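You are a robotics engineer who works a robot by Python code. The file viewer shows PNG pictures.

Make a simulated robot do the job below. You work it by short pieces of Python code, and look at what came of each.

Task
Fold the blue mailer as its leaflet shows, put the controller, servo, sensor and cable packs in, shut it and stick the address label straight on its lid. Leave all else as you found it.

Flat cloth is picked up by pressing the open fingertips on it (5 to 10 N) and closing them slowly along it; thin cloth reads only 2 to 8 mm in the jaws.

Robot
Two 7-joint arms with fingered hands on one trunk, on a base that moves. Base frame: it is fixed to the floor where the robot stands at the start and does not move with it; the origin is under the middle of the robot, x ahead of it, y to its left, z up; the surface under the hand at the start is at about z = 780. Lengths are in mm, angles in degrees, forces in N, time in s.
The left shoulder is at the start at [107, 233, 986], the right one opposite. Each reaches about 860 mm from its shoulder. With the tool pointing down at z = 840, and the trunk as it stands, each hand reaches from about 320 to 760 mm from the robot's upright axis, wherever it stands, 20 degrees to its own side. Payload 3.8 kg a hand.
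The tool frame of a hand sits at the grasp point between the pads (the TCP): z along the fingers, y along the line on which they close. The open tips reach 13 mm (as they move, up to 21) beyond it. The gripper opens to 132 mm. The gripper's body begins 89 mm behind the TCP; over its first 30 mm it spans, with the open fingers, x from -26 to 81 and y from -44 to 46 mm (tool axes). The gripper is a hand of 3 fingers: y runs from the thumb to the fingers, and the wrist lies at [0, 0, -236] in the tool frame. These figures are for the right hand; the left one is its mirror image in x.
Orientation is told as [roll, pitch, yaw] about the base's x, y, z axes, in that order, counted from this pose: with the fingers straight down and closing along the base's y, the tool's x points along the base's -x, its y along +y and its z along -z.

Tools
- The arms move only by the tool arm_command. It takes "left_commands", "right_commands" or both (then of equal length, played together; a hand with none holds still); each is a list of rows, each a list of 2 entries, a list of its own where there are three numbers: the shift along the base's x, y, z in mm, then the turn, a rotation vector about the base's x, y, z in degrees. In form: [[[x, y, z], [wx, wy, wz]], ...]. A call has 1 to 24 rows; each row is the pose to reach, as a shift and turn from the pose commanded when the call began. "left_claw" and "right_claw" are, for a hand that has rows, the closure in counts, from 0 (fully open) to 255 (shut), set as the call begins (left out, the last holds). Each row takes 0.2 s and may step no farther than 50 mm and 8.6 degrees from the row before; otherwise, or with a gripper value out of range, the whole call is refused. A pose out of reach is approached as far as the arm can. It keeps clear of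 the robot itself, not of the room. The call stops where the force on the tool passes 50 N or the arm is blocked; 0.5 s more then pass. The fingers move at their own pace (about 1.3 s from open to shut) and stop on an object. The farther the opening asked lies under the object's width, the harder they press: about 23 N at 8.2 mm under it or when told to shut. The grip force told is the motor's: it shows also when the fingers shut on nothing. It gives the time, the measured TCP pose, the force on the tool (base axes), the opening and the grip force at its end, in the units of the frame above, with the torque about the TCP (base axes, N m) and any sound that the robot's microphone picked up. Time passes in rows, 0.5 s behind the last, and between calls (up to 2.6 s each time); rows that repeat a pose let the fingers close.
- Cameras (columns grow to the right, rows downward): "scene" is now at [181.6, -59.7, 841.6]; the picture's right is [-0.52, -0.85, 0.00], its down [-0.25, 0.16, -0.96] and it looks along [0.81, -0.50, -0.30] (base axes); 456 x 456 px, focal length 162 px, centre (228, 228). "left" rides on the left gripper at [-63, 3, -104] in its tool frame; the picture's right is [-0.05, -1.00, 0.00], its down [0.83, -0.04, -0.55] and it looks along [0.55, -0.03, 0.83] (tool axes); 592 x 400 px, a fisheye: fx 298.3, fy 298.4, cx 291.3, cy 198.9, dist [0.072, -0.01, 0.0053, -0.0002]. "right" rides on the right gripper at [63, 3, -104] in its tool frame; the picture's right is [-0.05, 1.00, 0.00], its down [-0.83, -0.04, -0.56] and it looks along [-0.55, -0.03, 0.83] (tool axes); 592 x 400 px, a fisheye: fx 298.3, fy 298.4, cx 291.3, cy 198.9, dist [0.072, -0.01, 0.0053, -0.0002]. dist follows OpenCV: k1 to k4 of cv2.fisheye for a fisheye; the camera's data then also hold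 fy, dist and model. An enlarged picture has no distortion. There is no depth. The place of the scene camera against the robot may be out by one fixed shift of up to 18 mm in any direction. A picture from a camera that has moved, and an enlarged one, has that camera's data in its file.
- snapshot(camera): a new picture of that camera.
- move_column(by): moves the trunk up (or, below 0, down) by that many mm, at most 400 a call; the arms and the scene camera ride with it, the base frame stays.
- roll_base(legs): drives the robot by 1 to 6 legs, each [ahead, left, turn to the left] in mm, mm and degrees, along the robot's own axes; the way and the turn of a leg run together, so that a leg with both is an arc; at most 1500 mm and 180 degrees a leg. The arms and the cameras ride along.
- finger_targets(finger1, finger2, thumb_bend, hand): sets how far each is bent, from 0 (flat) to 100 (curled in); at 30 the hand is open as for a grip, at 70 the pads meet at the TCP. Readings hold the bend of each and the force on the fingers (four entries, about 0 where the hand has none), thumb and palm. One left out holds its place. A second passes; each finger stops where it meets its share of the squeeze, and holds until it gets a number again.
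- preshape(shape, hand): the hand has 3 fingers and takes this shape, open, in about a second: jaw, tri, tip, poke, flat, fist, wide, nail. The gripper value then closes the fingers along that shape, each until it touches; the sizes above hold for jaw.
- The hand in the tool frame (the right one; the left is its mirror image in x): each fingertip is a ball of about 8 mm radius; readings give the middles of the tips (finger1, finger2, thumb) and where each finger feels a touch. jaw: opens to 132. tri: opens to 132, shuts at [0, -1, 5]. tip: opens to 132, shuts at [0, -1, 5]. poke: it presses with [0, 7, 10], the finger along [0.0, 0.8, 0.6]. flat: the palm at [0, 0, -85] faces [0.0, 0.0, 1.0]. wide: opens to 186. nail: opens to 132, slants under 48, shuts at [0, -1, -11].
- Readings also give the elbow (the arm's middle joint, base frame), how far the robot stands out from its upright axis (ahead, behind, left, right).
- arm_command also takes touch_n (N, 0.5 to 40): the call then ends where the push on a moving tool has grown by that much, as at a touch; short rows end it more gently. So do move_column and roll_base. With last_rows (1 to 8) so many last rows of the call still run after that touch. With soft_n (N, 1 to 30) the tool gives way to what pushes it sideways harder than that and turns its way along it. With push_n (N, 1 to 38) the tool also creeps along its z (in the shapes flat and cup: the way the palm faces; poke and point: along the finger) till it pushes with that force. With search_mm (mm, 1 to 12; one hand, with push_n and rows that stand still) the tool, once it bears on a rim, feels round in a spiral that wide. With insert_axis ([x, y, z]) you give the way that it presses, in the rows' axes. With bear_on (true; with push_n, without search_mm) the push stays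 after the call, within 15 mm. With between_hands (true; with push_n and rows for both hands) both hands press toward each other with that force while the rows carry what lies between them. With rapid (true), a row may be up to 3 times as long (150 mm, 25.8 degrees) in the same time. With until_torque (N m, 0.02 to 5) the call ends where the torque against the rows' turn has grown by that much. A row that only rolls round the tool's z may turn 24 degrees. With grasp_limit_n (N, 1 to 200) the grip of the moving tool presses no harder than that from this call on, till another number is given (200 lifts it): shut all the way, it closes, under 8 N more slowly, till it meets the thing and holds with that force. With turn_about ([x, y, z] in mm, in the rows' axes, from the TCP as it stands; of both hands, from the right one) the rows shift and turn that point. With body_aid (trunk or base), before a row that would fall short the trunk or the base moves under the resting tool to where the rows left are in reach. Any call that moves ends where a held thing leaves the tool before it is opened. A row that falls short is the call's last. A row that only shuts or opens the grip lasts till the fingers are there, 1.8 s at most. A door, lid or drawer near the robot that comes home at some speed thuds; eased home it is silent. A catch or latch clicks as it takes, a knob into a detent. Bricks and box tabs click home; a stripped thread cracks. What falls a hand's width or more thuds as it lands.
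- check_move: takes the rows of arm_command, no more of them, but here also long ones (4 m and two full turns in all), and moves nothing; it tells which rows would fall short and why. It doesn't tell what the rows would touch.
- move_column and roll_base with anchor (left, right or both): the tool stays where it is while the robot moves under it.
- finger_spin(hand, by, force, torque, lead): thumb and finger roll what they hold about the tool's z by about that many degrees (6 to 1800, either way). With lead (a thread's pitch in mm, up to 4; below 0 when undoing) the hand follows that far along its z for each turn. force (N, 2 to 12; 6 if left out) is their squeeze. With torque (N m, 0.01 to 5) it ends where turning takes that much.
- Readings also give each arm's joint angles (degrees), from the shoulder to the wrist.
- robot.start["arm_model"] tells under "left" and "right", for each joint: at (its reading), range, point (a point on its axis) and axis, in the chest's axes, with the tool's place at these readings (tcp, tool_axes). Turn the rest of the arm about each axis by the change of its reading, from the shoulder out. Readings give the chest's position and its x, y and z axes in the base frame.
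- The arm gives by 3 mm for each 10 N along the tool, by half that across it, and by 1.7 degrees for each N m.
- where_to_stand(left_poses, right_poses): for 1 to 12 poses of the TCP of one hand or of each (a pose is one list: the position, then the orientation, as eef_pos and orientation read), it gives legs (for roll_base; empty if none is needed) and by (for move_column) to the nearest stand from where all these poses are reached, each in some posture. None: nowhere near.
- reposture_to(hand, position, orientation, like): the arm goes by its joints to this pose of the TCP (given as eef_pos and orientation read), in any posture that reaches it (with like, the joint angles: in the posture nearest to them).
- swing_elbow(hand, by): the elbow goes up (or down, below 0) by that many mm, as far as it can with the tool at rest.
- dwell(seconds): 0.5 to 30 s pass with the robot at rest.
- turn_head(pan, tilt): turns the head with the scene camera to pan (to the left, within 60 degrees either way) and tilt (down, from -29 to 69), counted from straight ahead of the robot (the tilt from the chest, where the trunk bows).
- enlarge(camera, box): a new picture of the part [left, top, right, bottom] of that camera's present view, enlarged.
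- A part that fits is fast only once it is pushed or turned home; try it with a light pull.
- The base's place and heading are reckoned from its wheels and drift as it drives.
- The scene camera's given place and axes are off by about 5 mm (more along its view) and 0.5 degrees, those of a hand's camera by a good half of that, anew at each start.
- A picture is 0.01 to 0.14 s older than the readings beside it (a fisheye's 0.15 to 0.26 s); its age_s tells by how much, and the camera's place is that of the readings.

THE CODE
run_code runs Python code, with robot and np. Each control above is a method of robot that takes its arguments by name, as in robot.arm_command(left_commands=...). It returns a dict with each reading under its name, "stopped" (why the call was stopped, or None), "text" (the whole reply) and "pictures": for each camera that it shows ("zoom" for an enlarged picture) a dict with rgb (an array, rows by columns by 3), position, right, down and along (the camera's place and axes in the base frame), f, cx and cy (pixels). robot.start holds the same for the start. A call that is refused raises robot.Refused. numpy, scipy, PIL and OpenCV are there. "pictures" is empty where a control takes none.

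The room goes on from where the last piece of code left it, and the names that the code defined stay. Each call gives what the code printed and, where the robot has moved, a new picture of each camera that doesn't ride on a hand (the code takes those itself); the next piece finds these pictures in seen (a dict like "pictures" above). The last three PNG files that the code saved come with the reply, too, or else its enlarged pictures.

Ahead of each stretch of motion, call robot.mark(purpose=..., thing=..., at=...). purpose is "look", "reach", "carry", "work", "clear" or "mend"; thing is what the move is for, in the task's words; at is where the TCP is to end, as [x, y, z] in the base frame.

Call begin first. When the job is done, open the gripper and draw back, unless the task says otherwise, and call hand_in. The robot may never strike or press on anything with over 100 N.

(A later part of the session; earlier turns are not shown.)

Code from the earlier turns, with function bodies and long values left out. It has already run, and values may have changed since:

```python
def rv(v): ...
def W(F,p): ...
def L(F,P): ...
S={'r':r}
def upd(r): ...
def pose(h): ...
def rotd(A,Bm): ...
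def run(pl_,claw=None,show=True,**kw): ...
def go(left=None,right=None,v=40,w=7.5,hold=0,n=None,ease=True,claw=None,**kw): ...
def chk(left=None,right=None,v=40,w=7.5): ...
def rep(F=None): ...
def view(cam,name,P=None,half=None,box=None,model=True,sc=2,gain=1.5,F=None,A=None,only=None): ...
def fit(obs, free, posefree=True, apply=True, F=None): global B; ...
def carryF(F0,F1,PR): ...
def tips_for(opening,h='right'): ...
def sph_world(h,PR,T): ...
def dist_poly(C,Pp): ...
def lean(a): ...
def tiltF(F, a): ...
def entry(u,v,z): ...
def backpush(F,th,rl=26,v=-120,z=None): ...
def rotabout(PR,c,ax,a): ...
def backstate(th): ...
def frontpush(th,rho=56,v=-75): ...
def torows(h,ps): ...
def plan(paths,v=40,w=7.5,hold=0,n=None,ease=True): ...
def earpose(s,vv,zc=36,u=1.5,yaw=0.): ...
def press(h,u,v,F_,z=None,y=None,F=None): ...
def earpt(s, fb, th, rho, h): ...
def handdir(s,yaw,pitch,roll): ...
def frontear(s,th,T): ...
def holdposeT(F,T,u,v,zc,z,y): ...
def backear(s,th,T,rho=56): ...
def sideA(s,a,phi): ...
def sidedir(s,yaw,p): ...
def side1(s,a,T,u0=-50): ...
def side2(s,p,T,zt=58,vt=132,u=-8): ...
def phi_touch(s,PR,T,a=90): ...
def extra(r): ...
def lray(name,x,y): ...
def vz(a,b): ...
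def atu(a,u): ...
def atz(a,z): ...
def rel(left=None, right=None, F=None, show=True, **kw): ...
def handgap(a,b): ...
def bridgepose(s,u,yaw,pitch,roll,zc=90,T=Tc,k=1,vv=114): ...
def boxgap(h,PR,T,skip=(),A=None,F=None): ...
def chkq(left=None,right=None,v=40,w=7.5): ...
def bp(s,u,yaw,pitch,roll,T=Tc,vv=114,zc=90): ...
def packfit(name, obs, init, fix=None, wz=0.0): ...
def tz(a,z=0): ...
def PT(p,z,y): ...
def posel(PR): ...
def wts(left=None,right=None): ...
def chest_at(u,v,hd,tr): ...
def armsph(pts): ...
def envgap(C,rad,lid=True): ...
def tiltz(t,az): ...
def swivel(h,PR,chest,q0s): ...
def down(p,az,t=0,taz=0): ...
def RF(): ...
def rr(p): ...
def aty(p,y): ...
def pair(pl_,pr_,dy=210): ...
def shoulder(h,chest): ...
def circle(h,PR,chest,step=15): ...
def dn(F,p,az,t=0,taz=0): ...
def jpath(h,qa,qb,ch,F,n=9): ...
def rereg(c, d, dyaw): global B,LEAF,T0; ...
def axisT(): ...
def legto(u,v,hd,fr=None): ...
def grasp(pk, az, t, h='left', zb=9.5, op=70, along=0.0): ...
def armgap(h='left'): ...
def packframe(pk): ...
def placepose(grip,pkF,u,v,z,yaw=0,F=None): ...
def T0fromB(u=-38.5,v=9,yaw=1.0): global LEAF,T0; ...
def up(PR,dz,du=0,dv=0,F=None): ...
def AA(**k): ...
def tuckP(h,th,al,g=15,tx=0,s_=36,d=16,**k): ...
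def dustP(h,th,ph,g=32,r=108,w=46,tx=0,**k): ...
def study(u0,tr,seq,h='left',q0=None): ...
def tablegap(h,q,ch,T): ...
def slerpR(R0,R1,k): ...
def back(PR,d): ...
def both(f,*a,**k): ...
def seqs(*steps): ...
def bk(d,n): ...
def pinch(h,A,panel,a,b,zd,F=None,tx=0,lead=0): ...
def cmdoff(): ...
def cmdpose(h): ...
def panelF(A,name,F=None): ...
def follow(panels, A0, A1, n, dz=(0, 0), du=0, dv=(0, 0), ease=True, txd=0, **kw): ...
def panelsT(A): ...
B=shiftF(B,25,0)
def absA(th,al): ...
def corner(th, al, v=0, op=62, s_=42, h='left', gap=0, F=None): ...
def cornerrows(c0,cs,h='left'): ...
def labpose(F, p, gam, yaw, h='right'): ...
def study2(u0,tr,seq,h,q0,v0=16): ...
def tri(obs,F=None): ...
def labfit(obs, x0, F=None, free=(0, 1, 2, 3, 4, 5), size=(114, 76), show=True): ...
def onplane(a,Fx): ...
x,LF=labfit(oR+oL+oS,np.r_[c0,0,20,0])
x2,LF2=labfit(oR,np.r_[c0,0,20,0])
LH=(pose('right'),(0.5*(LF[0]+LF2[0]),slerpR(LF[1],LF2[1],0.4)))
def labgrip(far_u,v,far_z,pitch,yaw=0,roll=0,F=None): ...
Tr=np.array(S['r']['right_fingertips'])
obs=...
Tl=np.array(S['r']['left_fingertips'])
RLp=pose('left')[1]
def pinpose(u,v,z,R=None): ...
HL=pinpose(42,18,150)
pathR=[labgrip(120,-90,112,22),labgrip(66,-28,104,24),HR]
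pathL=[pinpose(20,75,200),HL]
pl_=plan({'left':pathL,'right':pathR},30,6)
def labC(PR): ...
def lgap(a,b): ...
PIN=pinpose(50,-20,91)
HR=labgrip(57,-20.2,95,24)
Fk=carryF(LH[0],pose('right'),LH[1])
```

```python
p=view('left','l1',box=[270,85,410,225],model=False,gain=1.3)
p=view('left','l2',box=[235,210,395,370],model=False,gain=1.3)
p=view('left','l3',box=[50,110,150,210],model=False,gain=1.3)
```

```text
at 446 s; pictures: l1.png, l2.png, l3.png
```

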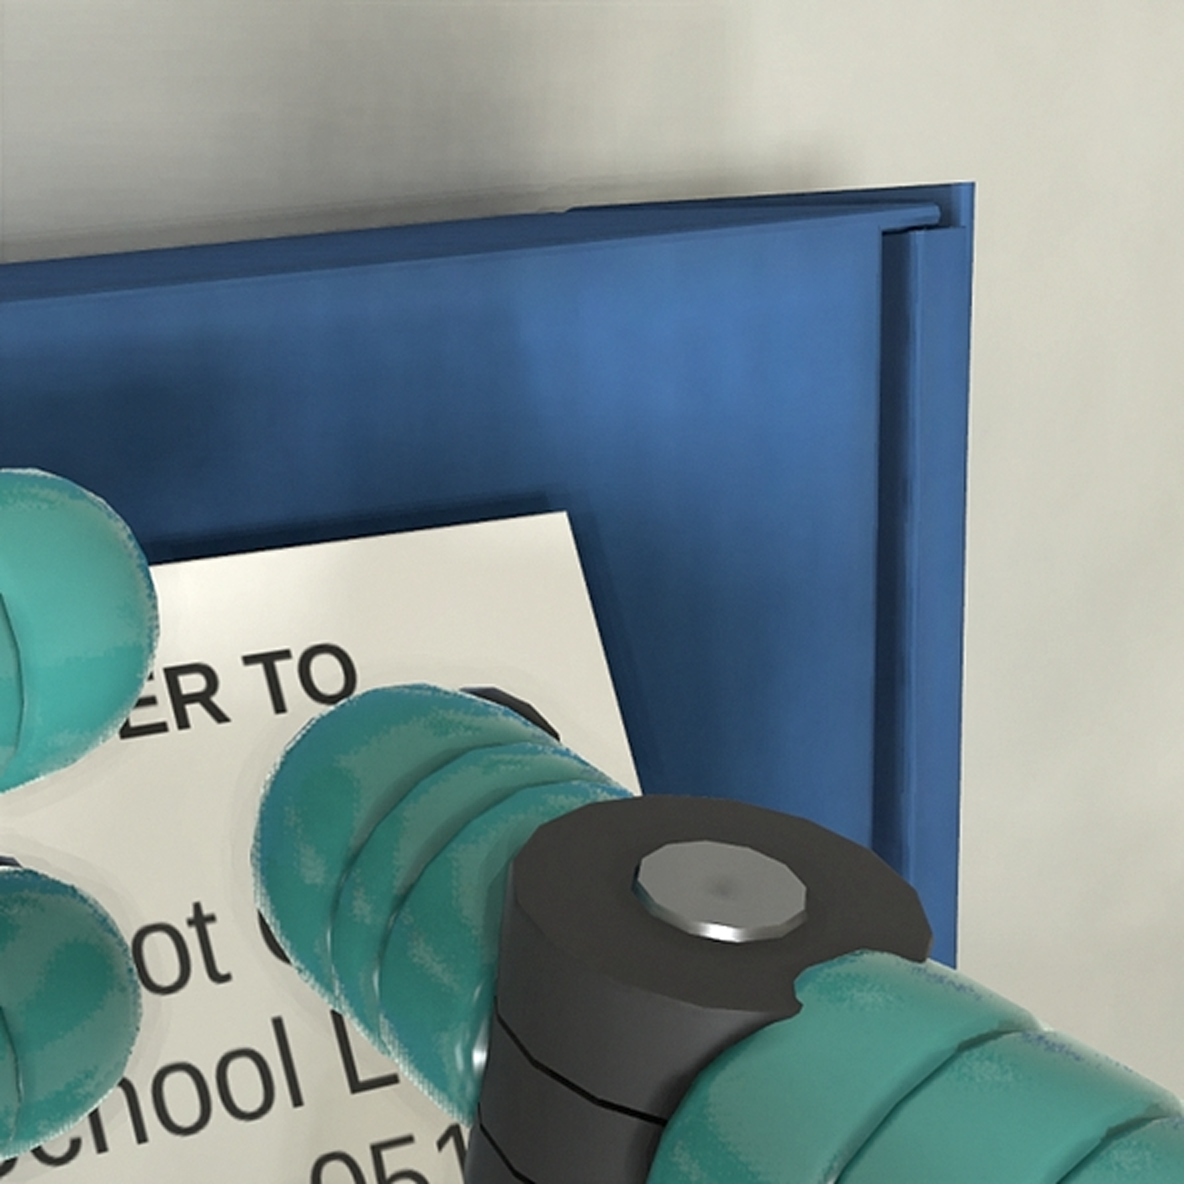

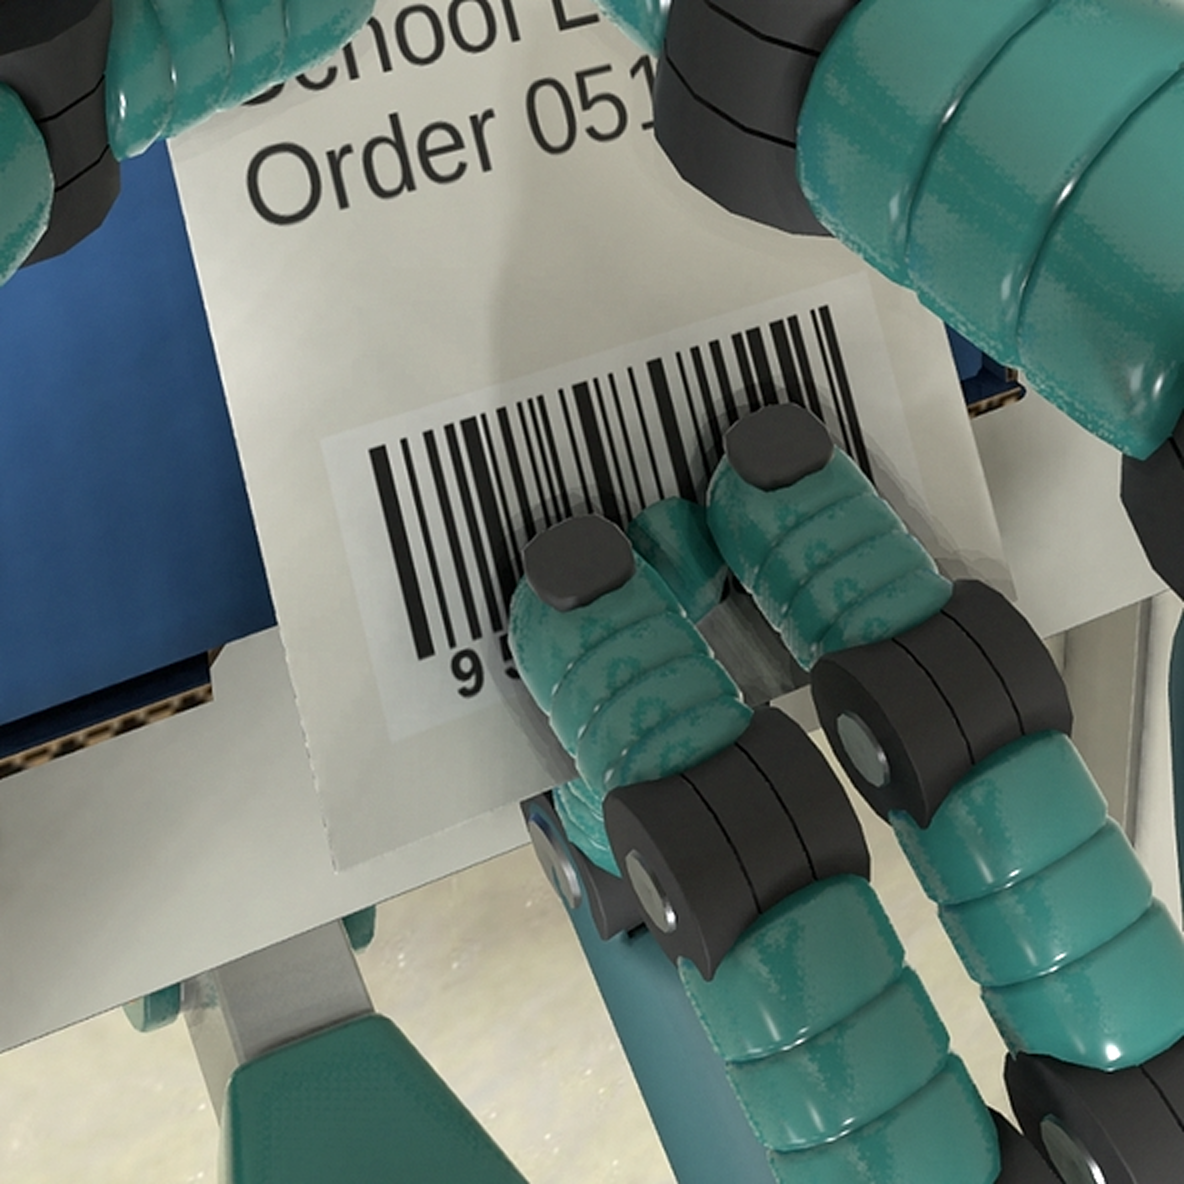

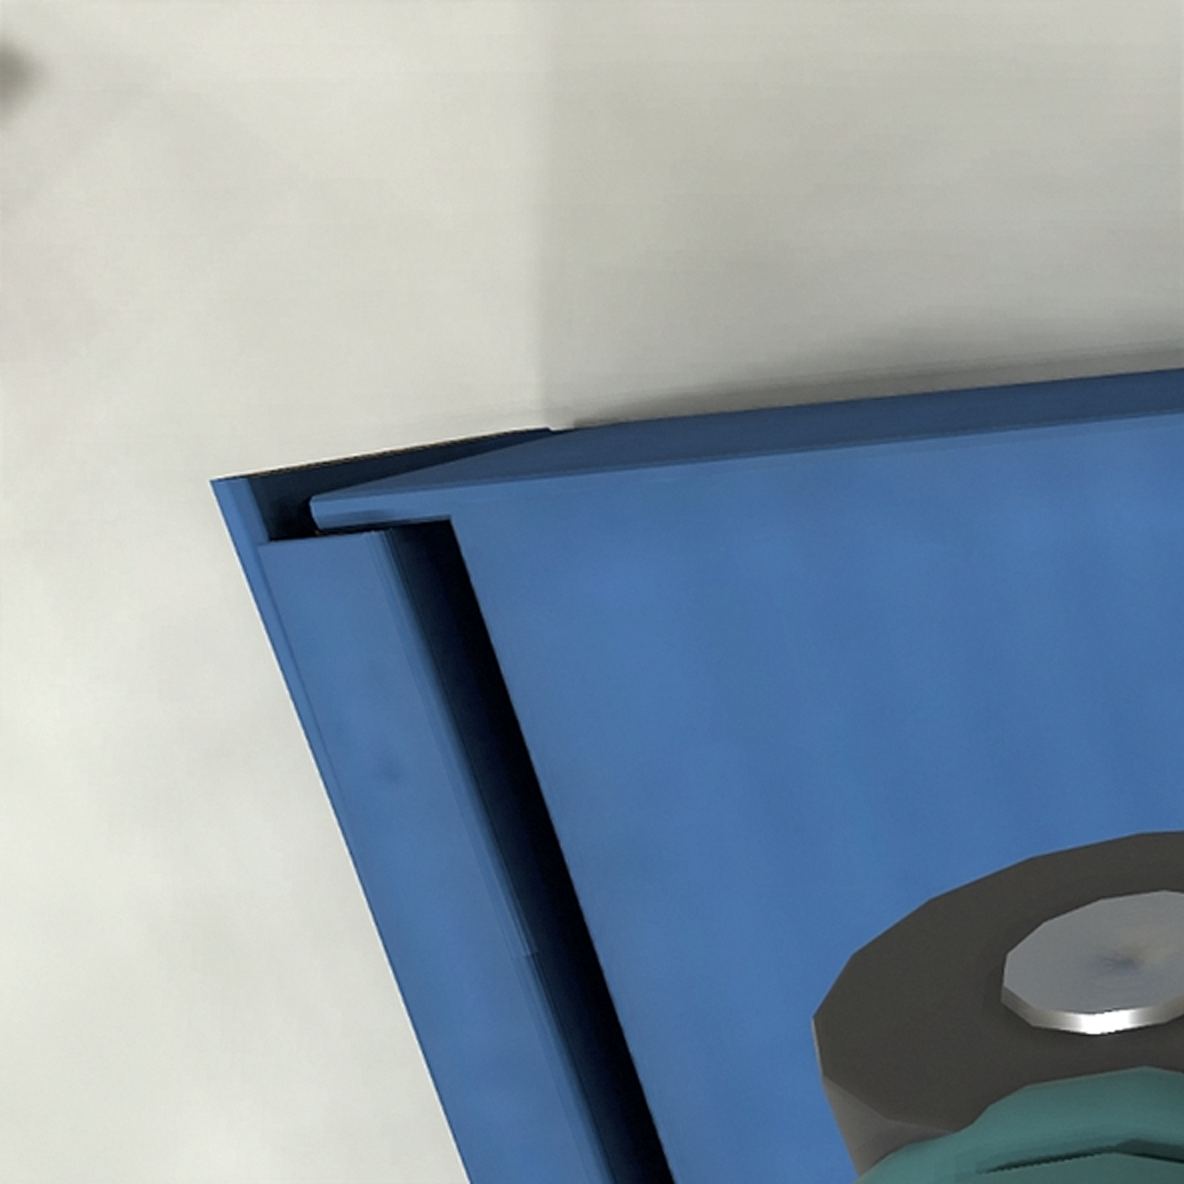

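```python
zt=79
pts={'postL':('l3',211,480),'postR':('l1',975,183),'lidBL':('l3',450,517),'lidBR':('l1',882,228),'lidL2':('l3',677,1183),'lidR2':('l1',872,840),'hingeL':('l3',1183,414),'hingeR':('l1',0,303),'frontR':('l2',1022,396),'frontMid':('l2',0,775),'lidFront':('l2',0,728),'notchL':('l2',213,700)}
for k,a in pts.items(): print(k,atz(a,zt if not k.startswith(('front','notch')) else 76).round(1))
oR=[('r0',598,181,-1,1),('r0',598,538,-1,-1),('r0',553,157,1,1)]; oL=[('l2',337,871,-1,1),('l1',567,512,1,-1)]
xk=np.r_[L(B,Fk[0]),0,23.4,0]; print(xk)
x,LFn=labfit(oR+oL,xk,F=B); x,LFn=labfit(oL,xk,F=B,free=(0,1,3)); x,LFn=labfit(oR,xk,F=B)
print('far edge',atz(('l1',567,512),96.3).round(1),atz(('l1',150,566),96.3).round(1),'near left',atz(('l2',337,871),141.6).round(1))
print('notch by right cam',atz(('r0',186,259),76).round(1),atz(('r0',212,366),76).round(1))
```

```text
postL [ 78.2 121.   79. ]
postR [  77.9 -119.7   79. ]
lidBL [ 74.4 109.5  79. ]
lidBR [  74.5 -107.8   79. ]
lidL2 [ 26.4 109.3  79. ]
lidR2 [  11.1 -107.1   79. ]
hingeL [76.1 64.7 79. ]
hingeR [ 76.1 -13.4  79. ]
frontR [ -80.4 -116.7   76. ]
frontMid [-80.5  38.3  76. ]
lidFront [-71.7  37.6  79. ]
notchL [-81.1  11.4  76. ]
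[  6.2 -20.3 118.9   0.   23.4   0. ]
label [2.98, -20.74, 118.83, -1.09, 24.73, 0.06] res [0.3 0.4 0.5 0.2 0.6]
label [2.38, -20.16, 118.91, -0.43, 23.4, 0.0] res [0.6 0.5]
label [3.4, -21.05, 119.07, -1.18, 24.42, -0.46] res [0. 0. 0.]
far edge [ 54.  -58.2  96.3] [ 54.9 -17.7  96.3] near left [-48.9  18.  141.6]
notch by right cam [-81.8  10.4  76. ] [-81.5 -10.5  76. ]
at 446 s; pictures: none, as the robot has not moved
```

```python
x,LFn=labfit(oR+oL,xk,F=B); LH=(pose('right'),LFn)
r=go(right=[labgrip(56.8,-19.6,89,24),labgrip(56.8,-19.6,84,24)],v=5,w=2,hold=1)
print(L(B,labC(pose('right'))).round(1).tolist())
p=view('left','l1',box=[270,85,410,225],model=False,gain=1.3)
p=view('left','l2',box=[235,210,395,370],model=False,gain=1.3)
p=view('right','r1',box=[215,50,385,280],model=False,gain=1.5)
```

```text
label [2.98, -20.74, 118.83, -1.09, 24.73, 0.06] res [0.3 0.4 0.5 0.2 0.6]
t 447.5 stopped: None
 left tcp [ 50.   11.5 170.6] z [0.27, -0.42, -0.87] y [0.13, 0.91, -0.4] F [-0.1  0.5  0. ] open 4.2 ff [0.0, 0.0, 0.0, 0.0, 0.0, 0.0]
      tips [[64.5, 19.2, 165.3], [41.5, 18.4, 157.3], [49.0, -0.3, 171.6]] q [80, 31, -58, 66, 80, -66, 132]
 right tcp [-36.8 -21.1 124.9] z [0.94, 0.15, -0.3] y [0.3, 0.04, 0.95] F [ 0.3 -0.1  0.2] open 0.2 ff [5.6, 7.0, 0.1, 0.0, 12.6, 0.0]
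      tips [[-31.6, -8.6, 129.9], [-28.1, -31.5, 127.1], [-35.6, -20.4, 118.2]] q [51, 34, -71, 111, -20, -75, 86]
[[-48.1, 18.6, 129.9], [-48.4, -57.4, 130.0], [55.7, -57.9, 83.4], [55.9, 18.1, 83.4]]
at 447 s; pictures: scene, l1.png, l2.png, r1.png
```

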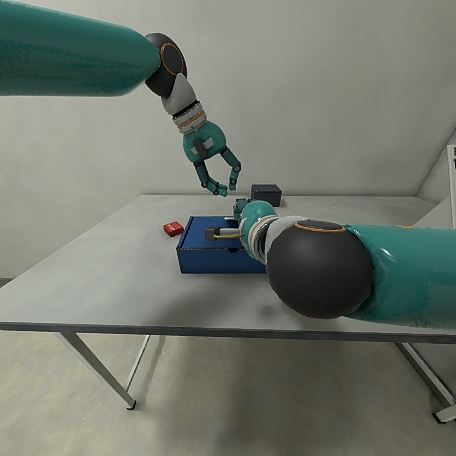

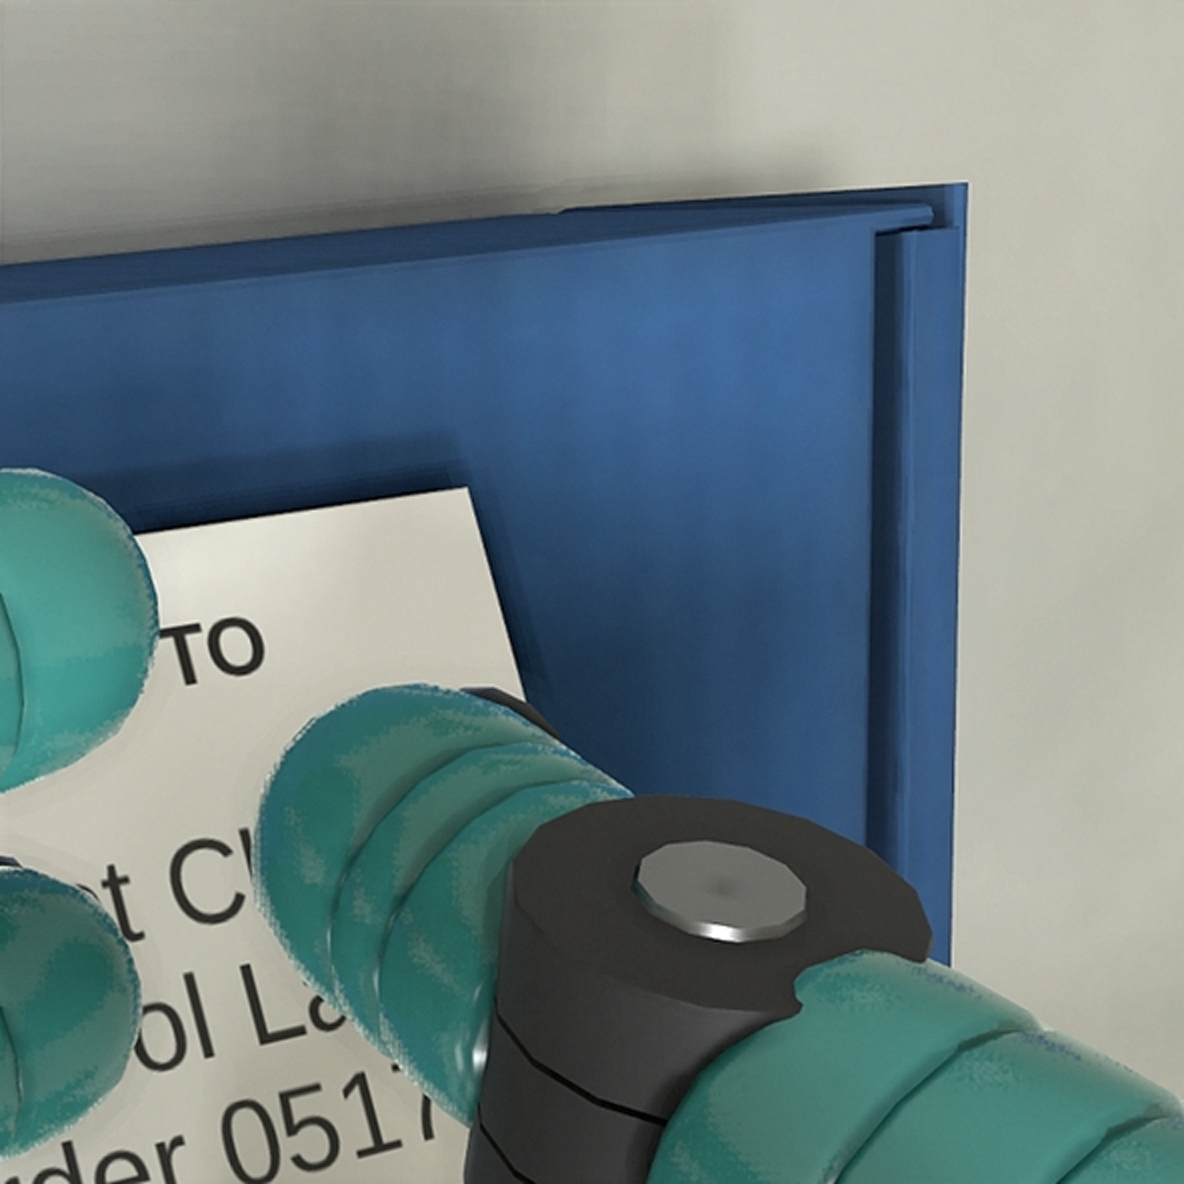

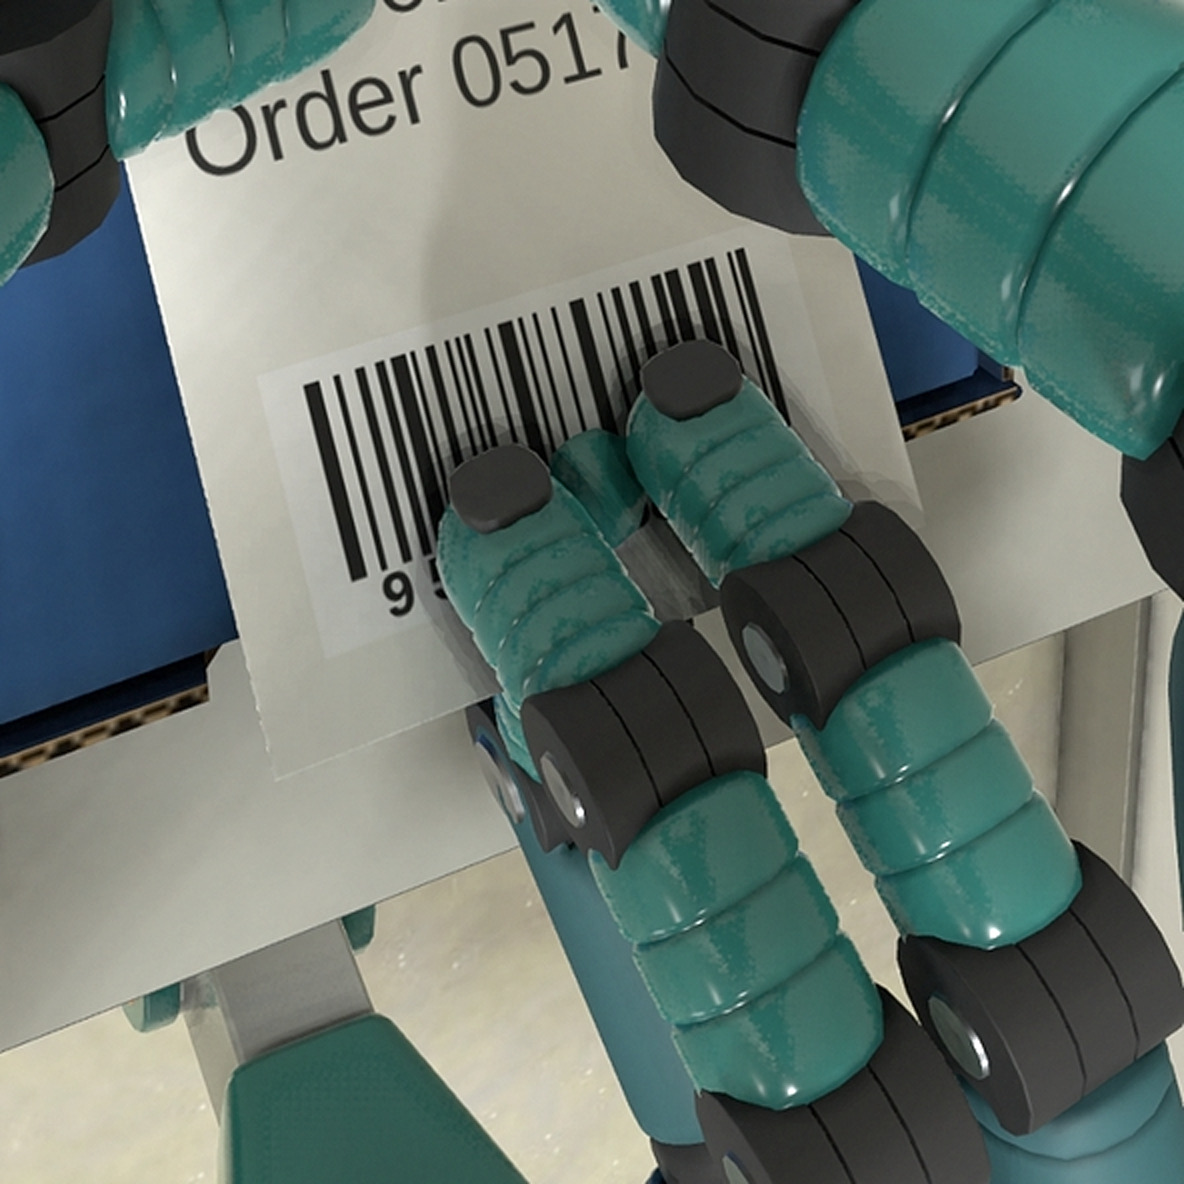

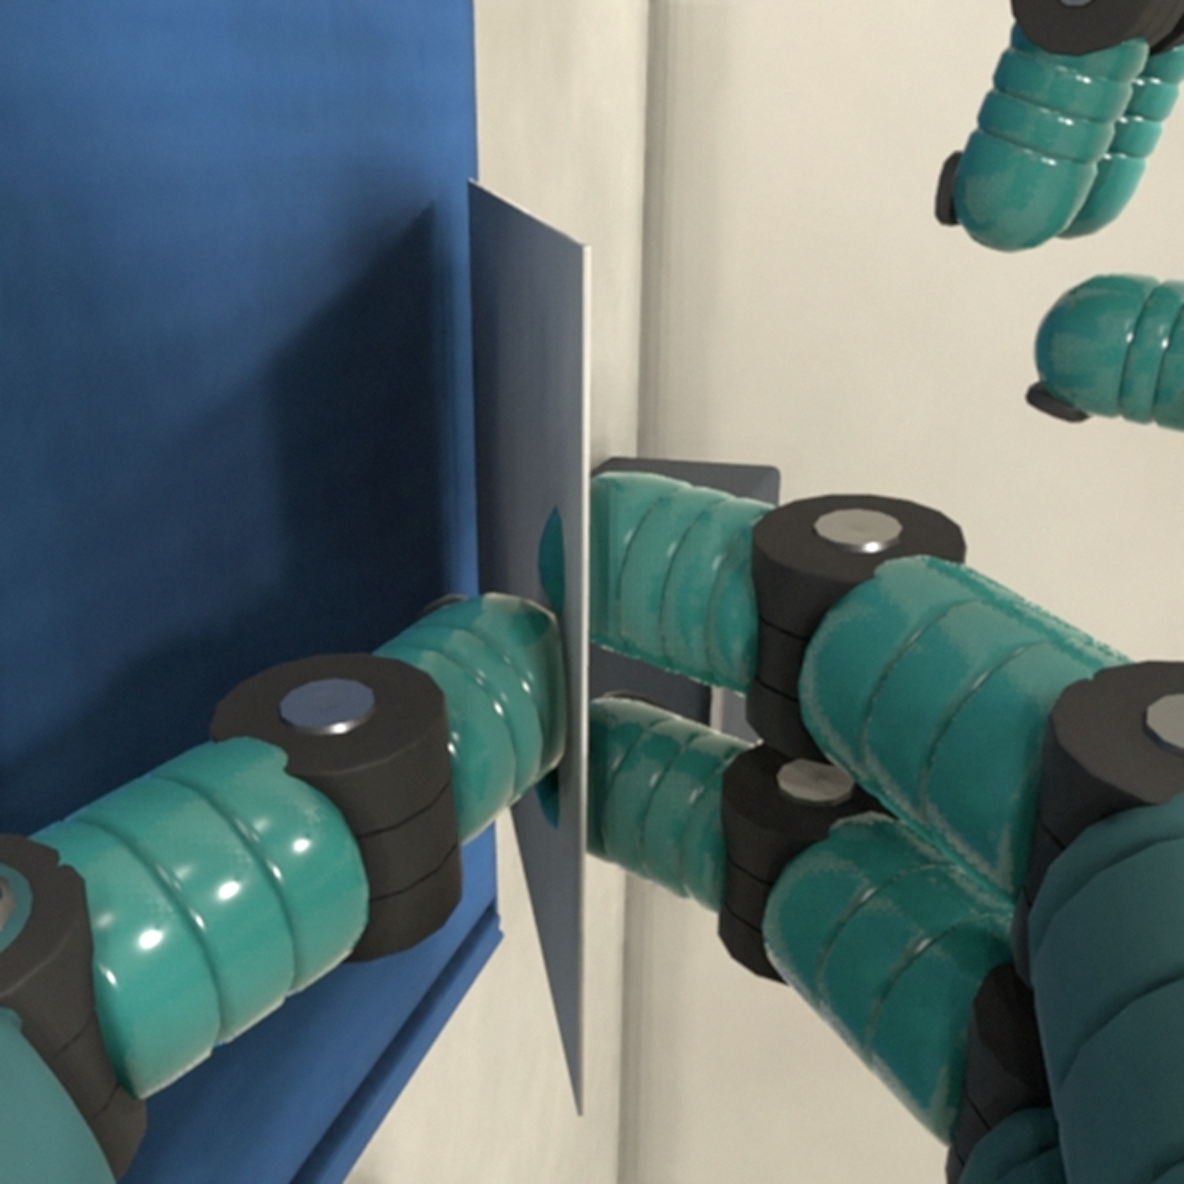

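```python
oR=[('r1',587,245,-1,1),('r1',581,1115,-1,-1),('r1',470,180,1,1)]; oL=[('l2',276,779,-1,1),('l1',467,487,1,-1)]
Fk=carryF(LH[0],pose('right'),LH[1]); xk=np.r_[L(B,Fk[0]),0,24,0]
x,LFn=labfit(oR+oL,xk,F=B); print(L(B,np.array([W(LFn,[a,b,0]) for a,b in [(-57,38),(-57,-38),(57,-38),(57,38)]])).round(1).tolist())
print('far edge',atz(('l1',467,487),83.2).round(1),atz(('l1',136,535),83.2).round(1),'left edge',onplane(('l2',127,160),LFn),onplane(('l2',238,638),LFn))
print('postR',atz(('l1',968,184),79).round(1),'lidBR',atz(('l1',876,229),79).round(1),'hinge',atz(('l1',0,305),79).round(1))
```

```text
label [3.62, -18.94, 105.99, -0.1, 24.28, 0.24] res [0.2 0.2 0.3 0.2 0.4]
[[-48.2, 19.1, 129.6], [-48.5, -56.9, 129.3], [55.4, -57.0, 82.4], [55.7, 19.0, 82.7]]
far edge [ 55.3 -56.2  83.2] [ 55.4 -22.5  83.2] left edge [ 2.7 37.8 -0. ] [-43.4  38.2  -0. ]
postR [  77.6 -119.1   79. ] lidBR [  74.2 -107.4   79. ] hinge [ 75.7 -13.7  79. ]
at 447 s; pictures: none, as the robot has not moved
```

```python
LH=(pose('right'),LFn); Tl=np.array(S['r']['left_fingertips']); RLp=pose('left')[1]
PIN=pinpose(47.5,-27,103)
nm,C,rad=sph_world('left',pinpose(47.5,-27,92),Tl); c=L(B,C); print([(n,cc.round().tolist(),round(cc[2]-r_,1)) for n,cc,r_ in zip(nm,c,rad) if cc[2]-r_<96])
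pl_=plan({'left':[pinpose(46,-14,125),PIN]},16,4); n=len(pl_['left']); P,R=pose('right')
pl_['right']=[(P+B[1]@np.array([0.2,0,-5.5])*min(1,(i+1)/4),R) for i in range(n)]
print(n,[handgap(('left',a,Tl),('right',b,Tr))[0] for a,b in zip(pl_['left'],pl_['right'])])
r=run(pl_); extra(r)
p=view('left','l0',model=False,gain=1.3)
p=view('right','r1',box=[215,50,385,280],model=False,gain=1.5)
```

```text
[('f1tip', [70.0, -26.0, 100.0], np.float64(92.0)), ('f2tip', [47.0, -27.0, 92.0], np.float64(84.0)), ('f2d', [46.0, -17.0, 98.0], np.float64(89.5)), ('f2J3', [44.0, -7.0, 103.0], np.float64(93.6))]
6 [np.float64(64.5), np.float64(61.7), np.float64(60.8), np.float64(55.5), np.float64(46.8), np.float64(43.3)]
t 449.1 stopped: None
 left tcp [ 57.4 -33.6 116.7] z [0.27, -0.42, -0.87] y [0.13, 0.91, -0.4] F [-0.5  0.1 -0.2] open 4.2 ff [0.1, 0.1, 0.0, 0.1, 0.0, 0.0]
      tips [[71.9, -25.9, 111.4], [49.0, -26.7, 103.4], [56.4, -45.4, 117.7]] q [79, 21, -59, 54, 77, -61, 129]
 right tcp [-37.1 -19.2 119.8] z [0.94, 0.15, -0.3] y [0.3, 0.04, 0.95] F [ 0.3 -0.7 -0.6] open 0.2 ff [5.6, 6.7, 0.0, 0.0, 12.3, 0.0]
      tips [[-32.1, -6.1, 124.8], [-28.4, -29.6, 122.0], [-35.9, -18.7, 112.4]] q [51, 33, -71, 110, -21, -74, 87]
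["left joints allow a turn about the tool's z of: [300.0, -40.0]", "right joints allow a turn about the tool's z of: [140.0, -340.0]"]
at 449 s; pictures: scene, l0.png, r1.png
```

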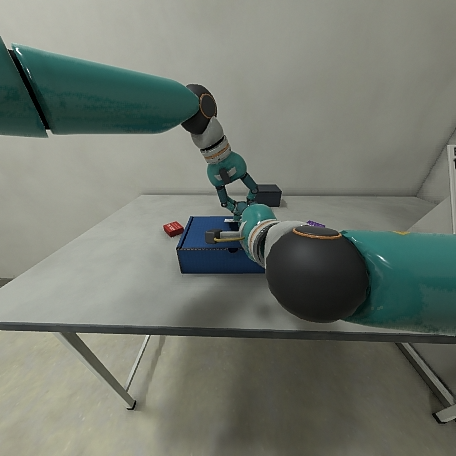

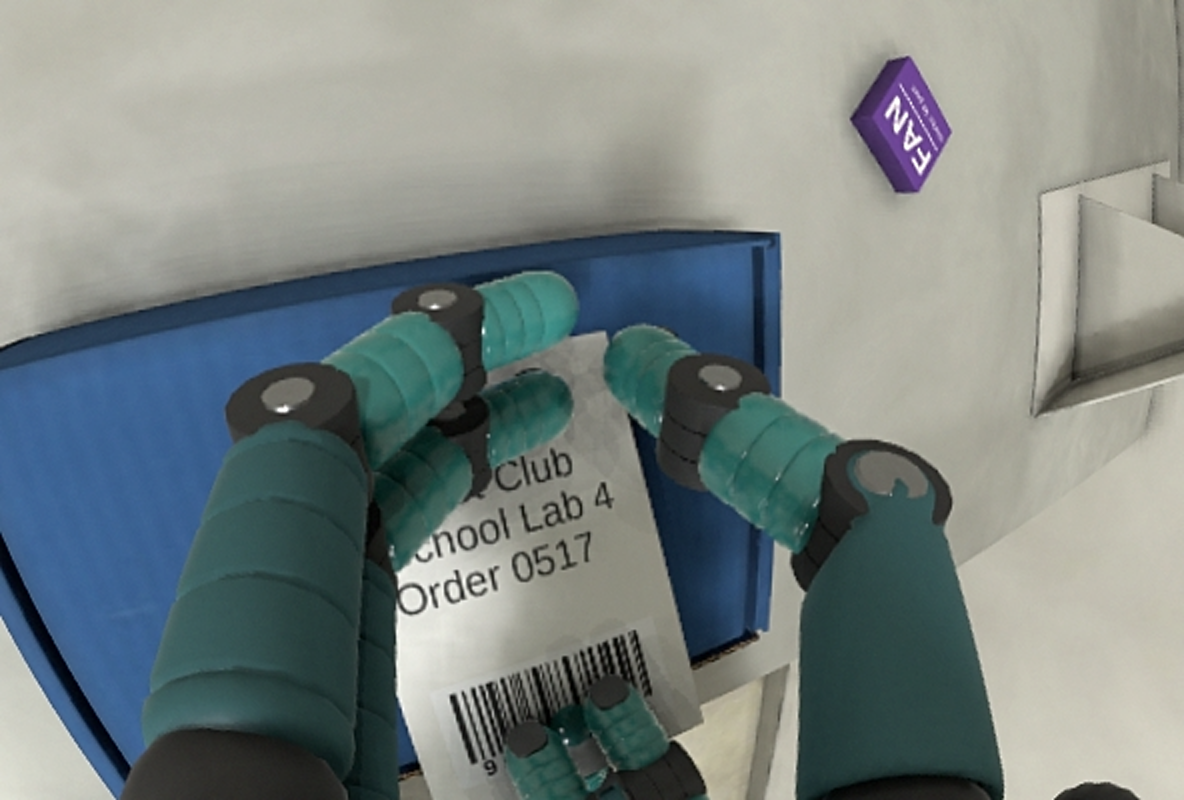

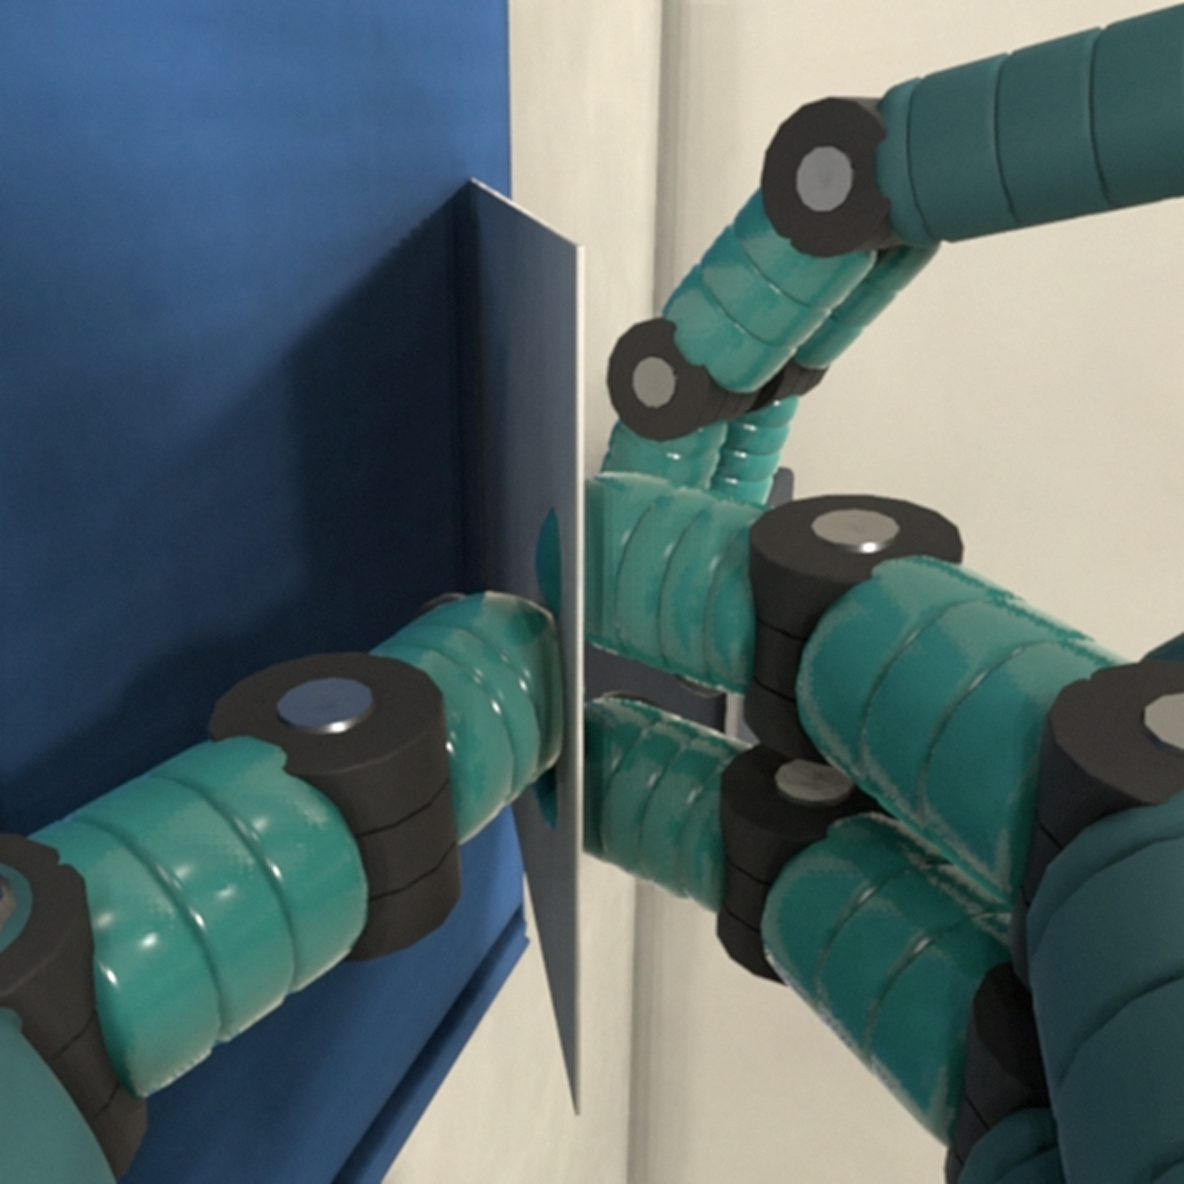

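```python
robot.mark(purpose='work',thing='address label',at=pinpose(45,-26,90)[0].round().tolist())
r=rel(left=[([-2.5,1,-4],[0,0,0]),([-4,2,-8],[0,0,0]),([-4,2,-10.5],[0,0,0]),([-4,2,-12.5],[0,0,0]),([-4,2,-14.5],[0,0,0]),([-4,2,-16.5],[0,0,0])],touch_n=3)
p=view('left','l0',model=False,gain=1.3)
p=view('right','r1',box=[215,50,385,280],model=False,gain=1.5)
```

```text
t 451.0 stopped: stopped in row 6 (left hand): the force on the tool changed by as much as was asked; the commanded pose now lies on the row's line, as far along as the tool got
 left tcp [ 54.6 -30.2 109.4] z [0.27, -0.42, -0.87] y [0.13, 0.91, -0.4] F [-0.5 -0.  -0.4] open 4.1 ff [0.0, 0.0, 0.0, 0.0, 0.0, 0.1]
      tips [[69.0, -22.5, 104.1], [46.6, -22.0, 95.3], [53.5, -42.0, 110.4]] q [78, 22, -61, 55, 78, -60, 130]
 right tcp [-37.2 -19.2 119.6] z [0.94, 0.15, -0.3] y [0.3, 0.04, 0.95] F [-0.2 -0.7  0.5] open 0.2 ff [5.6, 6.8, 0.1, 0.0, 12.3, 0.1]
      tips [[-32.2, -6.0, 124.6], [-28.5, -29.6, 121.8], [-36.0, -18.6, 112.2]] q [51, 33, -71, 110, -21, -74, 87]
["left joints allow a turn about the tool's z of: [300.0, -40.0]", "stopped in row 6 (left hand): the force on the tool changed by as much as was asked; the commanded pose now lies on the row's line, as far along as the tool got"]
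at 451 s; pictures: scene, l0.png, r1.png
```

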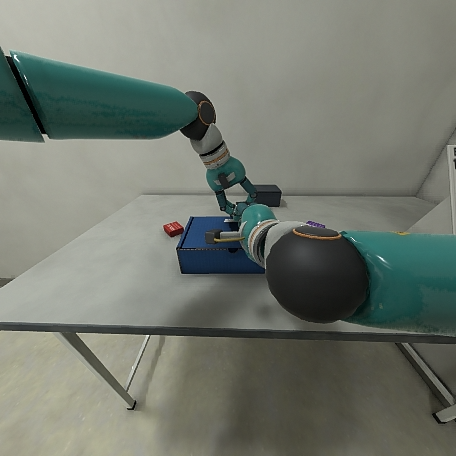

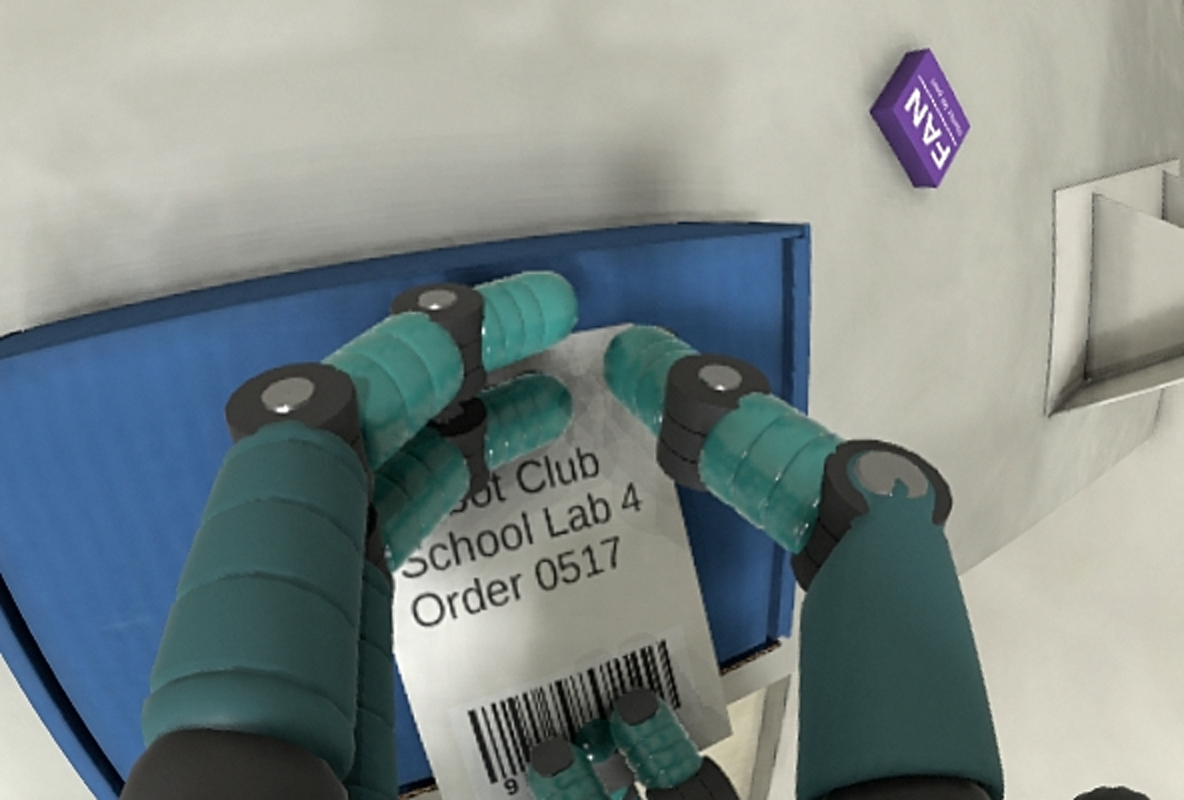

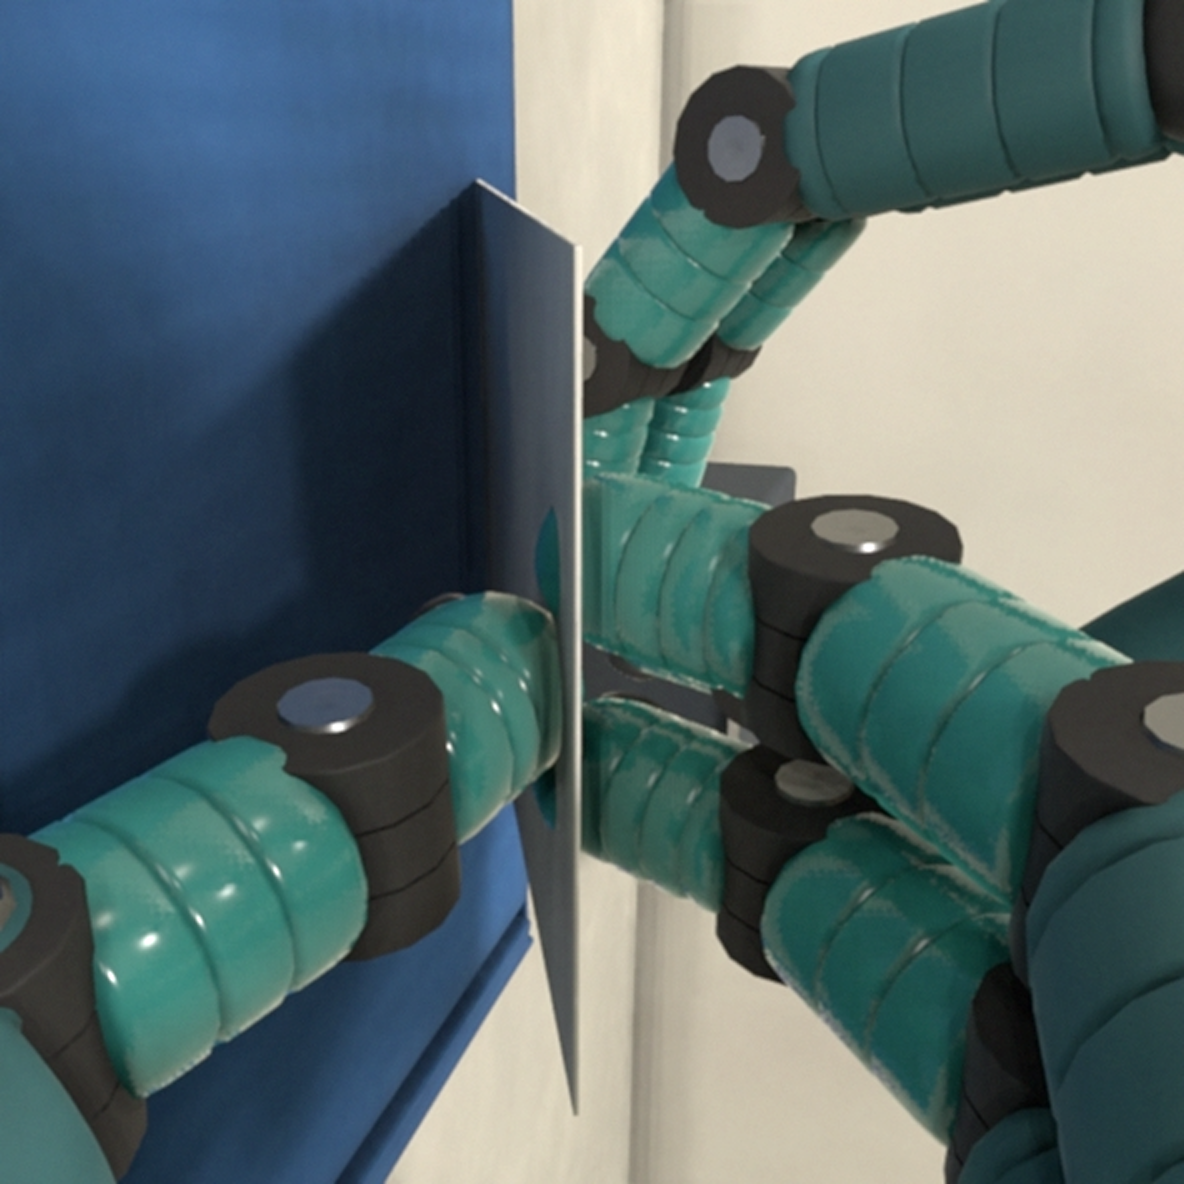

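```python
r=rel(left=[([-0.5,0,-3],[0,0,0]),([-0.7,0,-5.5],[0,0,0]),([-0.7,0,-6.5],[0,0,0]),([-0.7,0,-6.5],[0,0,0])])
P,R=pose('right'); rowsR=[[0,0,1.5],[-2,0,2],[-7,0,1.5],[-14,0,0.5],[-22,0,0],[-30,0,0],[-38,-2,2]]
print([boxgap('right',(P+B[1]@np.array(d,float),R),tips_for(10))[0::2] for d in rowsR])
print(robot.check_move(right_commands=[[(B[1]@np.array(d,float)).tolist(),[0,0,0]] for d in rowsR])['text'])
```

```text
t 451.9 stopped: None
 left tcp [ 54.1 -32.  107.2] z [0.27, -0.42, -0.87] y [0.13, 0.91, -0.4] F [-0.4 -0.5 -0.2] open 4.3 ff [0.0, 0.0, 0.0, 0.0, 0.1, 0.1]
      tips [[68.6, -24.3, 101.9], [45.7, -24.6, 94.9], [53.0, -43.8, 108.2]] q [78, 22, -61, 55, 78, -59, 130]
 right tcp [-37.  -19.3 119.7] z [0.94, 0.15, -0.3] y [0.3, 0.04, 0.95] F [-0.1  0.4  0.3] open 0.2 ff [5.6, 6.8, 0.0, 0.1, 12.5, 0.0]
      tips [[-32.1, -6.2, 124.7], [-28.3, -29.7, 121.9], [-35.8, -18.8, 112.3]] q [51, 33, -71, 110, -21, -74, 87]
["left joints allow a turn about the tool's z of: [300.0, -40.0]"]
[(5.9, 'front'), (7.4, 'front'), (9.1, 'front'), (9.9, 'front'), (10.2, 'front'), (12.2, 'front'), (18.1, 'front')]
every row is in reach
right fingertips at the last pose, as now bent (base frame): [[390.0, -191.0, 913.0], [398.0, -214.0, 912.0], [389.0, -204.0, 901.0]]
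at 452 s; pictures: scene
```

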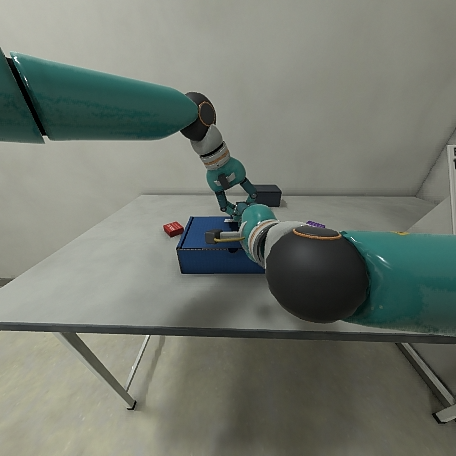

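```python
print(cmdoff())
r=rel(left=[([0,0,-2.5],[0,0,0]),([0,0,-4.5],[0,0,0]),([0,0,-4.5],[0,0,0])])
print(cmdoff(), r['left_touch'] if 'left_touch' in r else None)
```

```text
{'left': array([-1.1, -0.6, -2. ]), 'right': array([ 0.2, -1.8,  7. ])}
t 453.0 stopped: None
 left tcp [ 54.6 -31.8 103.3] z [0.27, -0.42, -0.87] y [0.13, 0.91, -0.4] F [2.1 0.6 4. ] open 4.9 ff [0.0, 3.6, 0.0, 0.1, 0.0, 0.0]
      tips [[69.1, -24.1, 98.1], [45.0, -24.9, 92.5], [53.6, -43.6, 104.3]] q [78, 21, -61, 54, 78, -59, 129]
 right tcp [-37.4 -19.2 119.4] z [0.94, 0.15, -0.3] y [0.3, 0.04, 0.95] F [-1.2 -0.9  0.5] open 0.2 ff [5.5, 6.8, 0.1, 0.1, 12.7, 0.0]
      tips [[-32.5, -6.1, 124.4], [-28.7, -29.7, 121.6], [-36.2, -18.7, 112.0]] q [51, 33, -71, 110, -21, -74, 87]
["left joints allow a turn about the tool's z of: [300.0, -40.0]"]
{'left': array([-1.2, -0.6, -3. ]), 'right': array([ 0.6, -1.8,  7.3])} [None, [15.7, 8.0, 12.6], None]
at 453 s; pictures: scene
```

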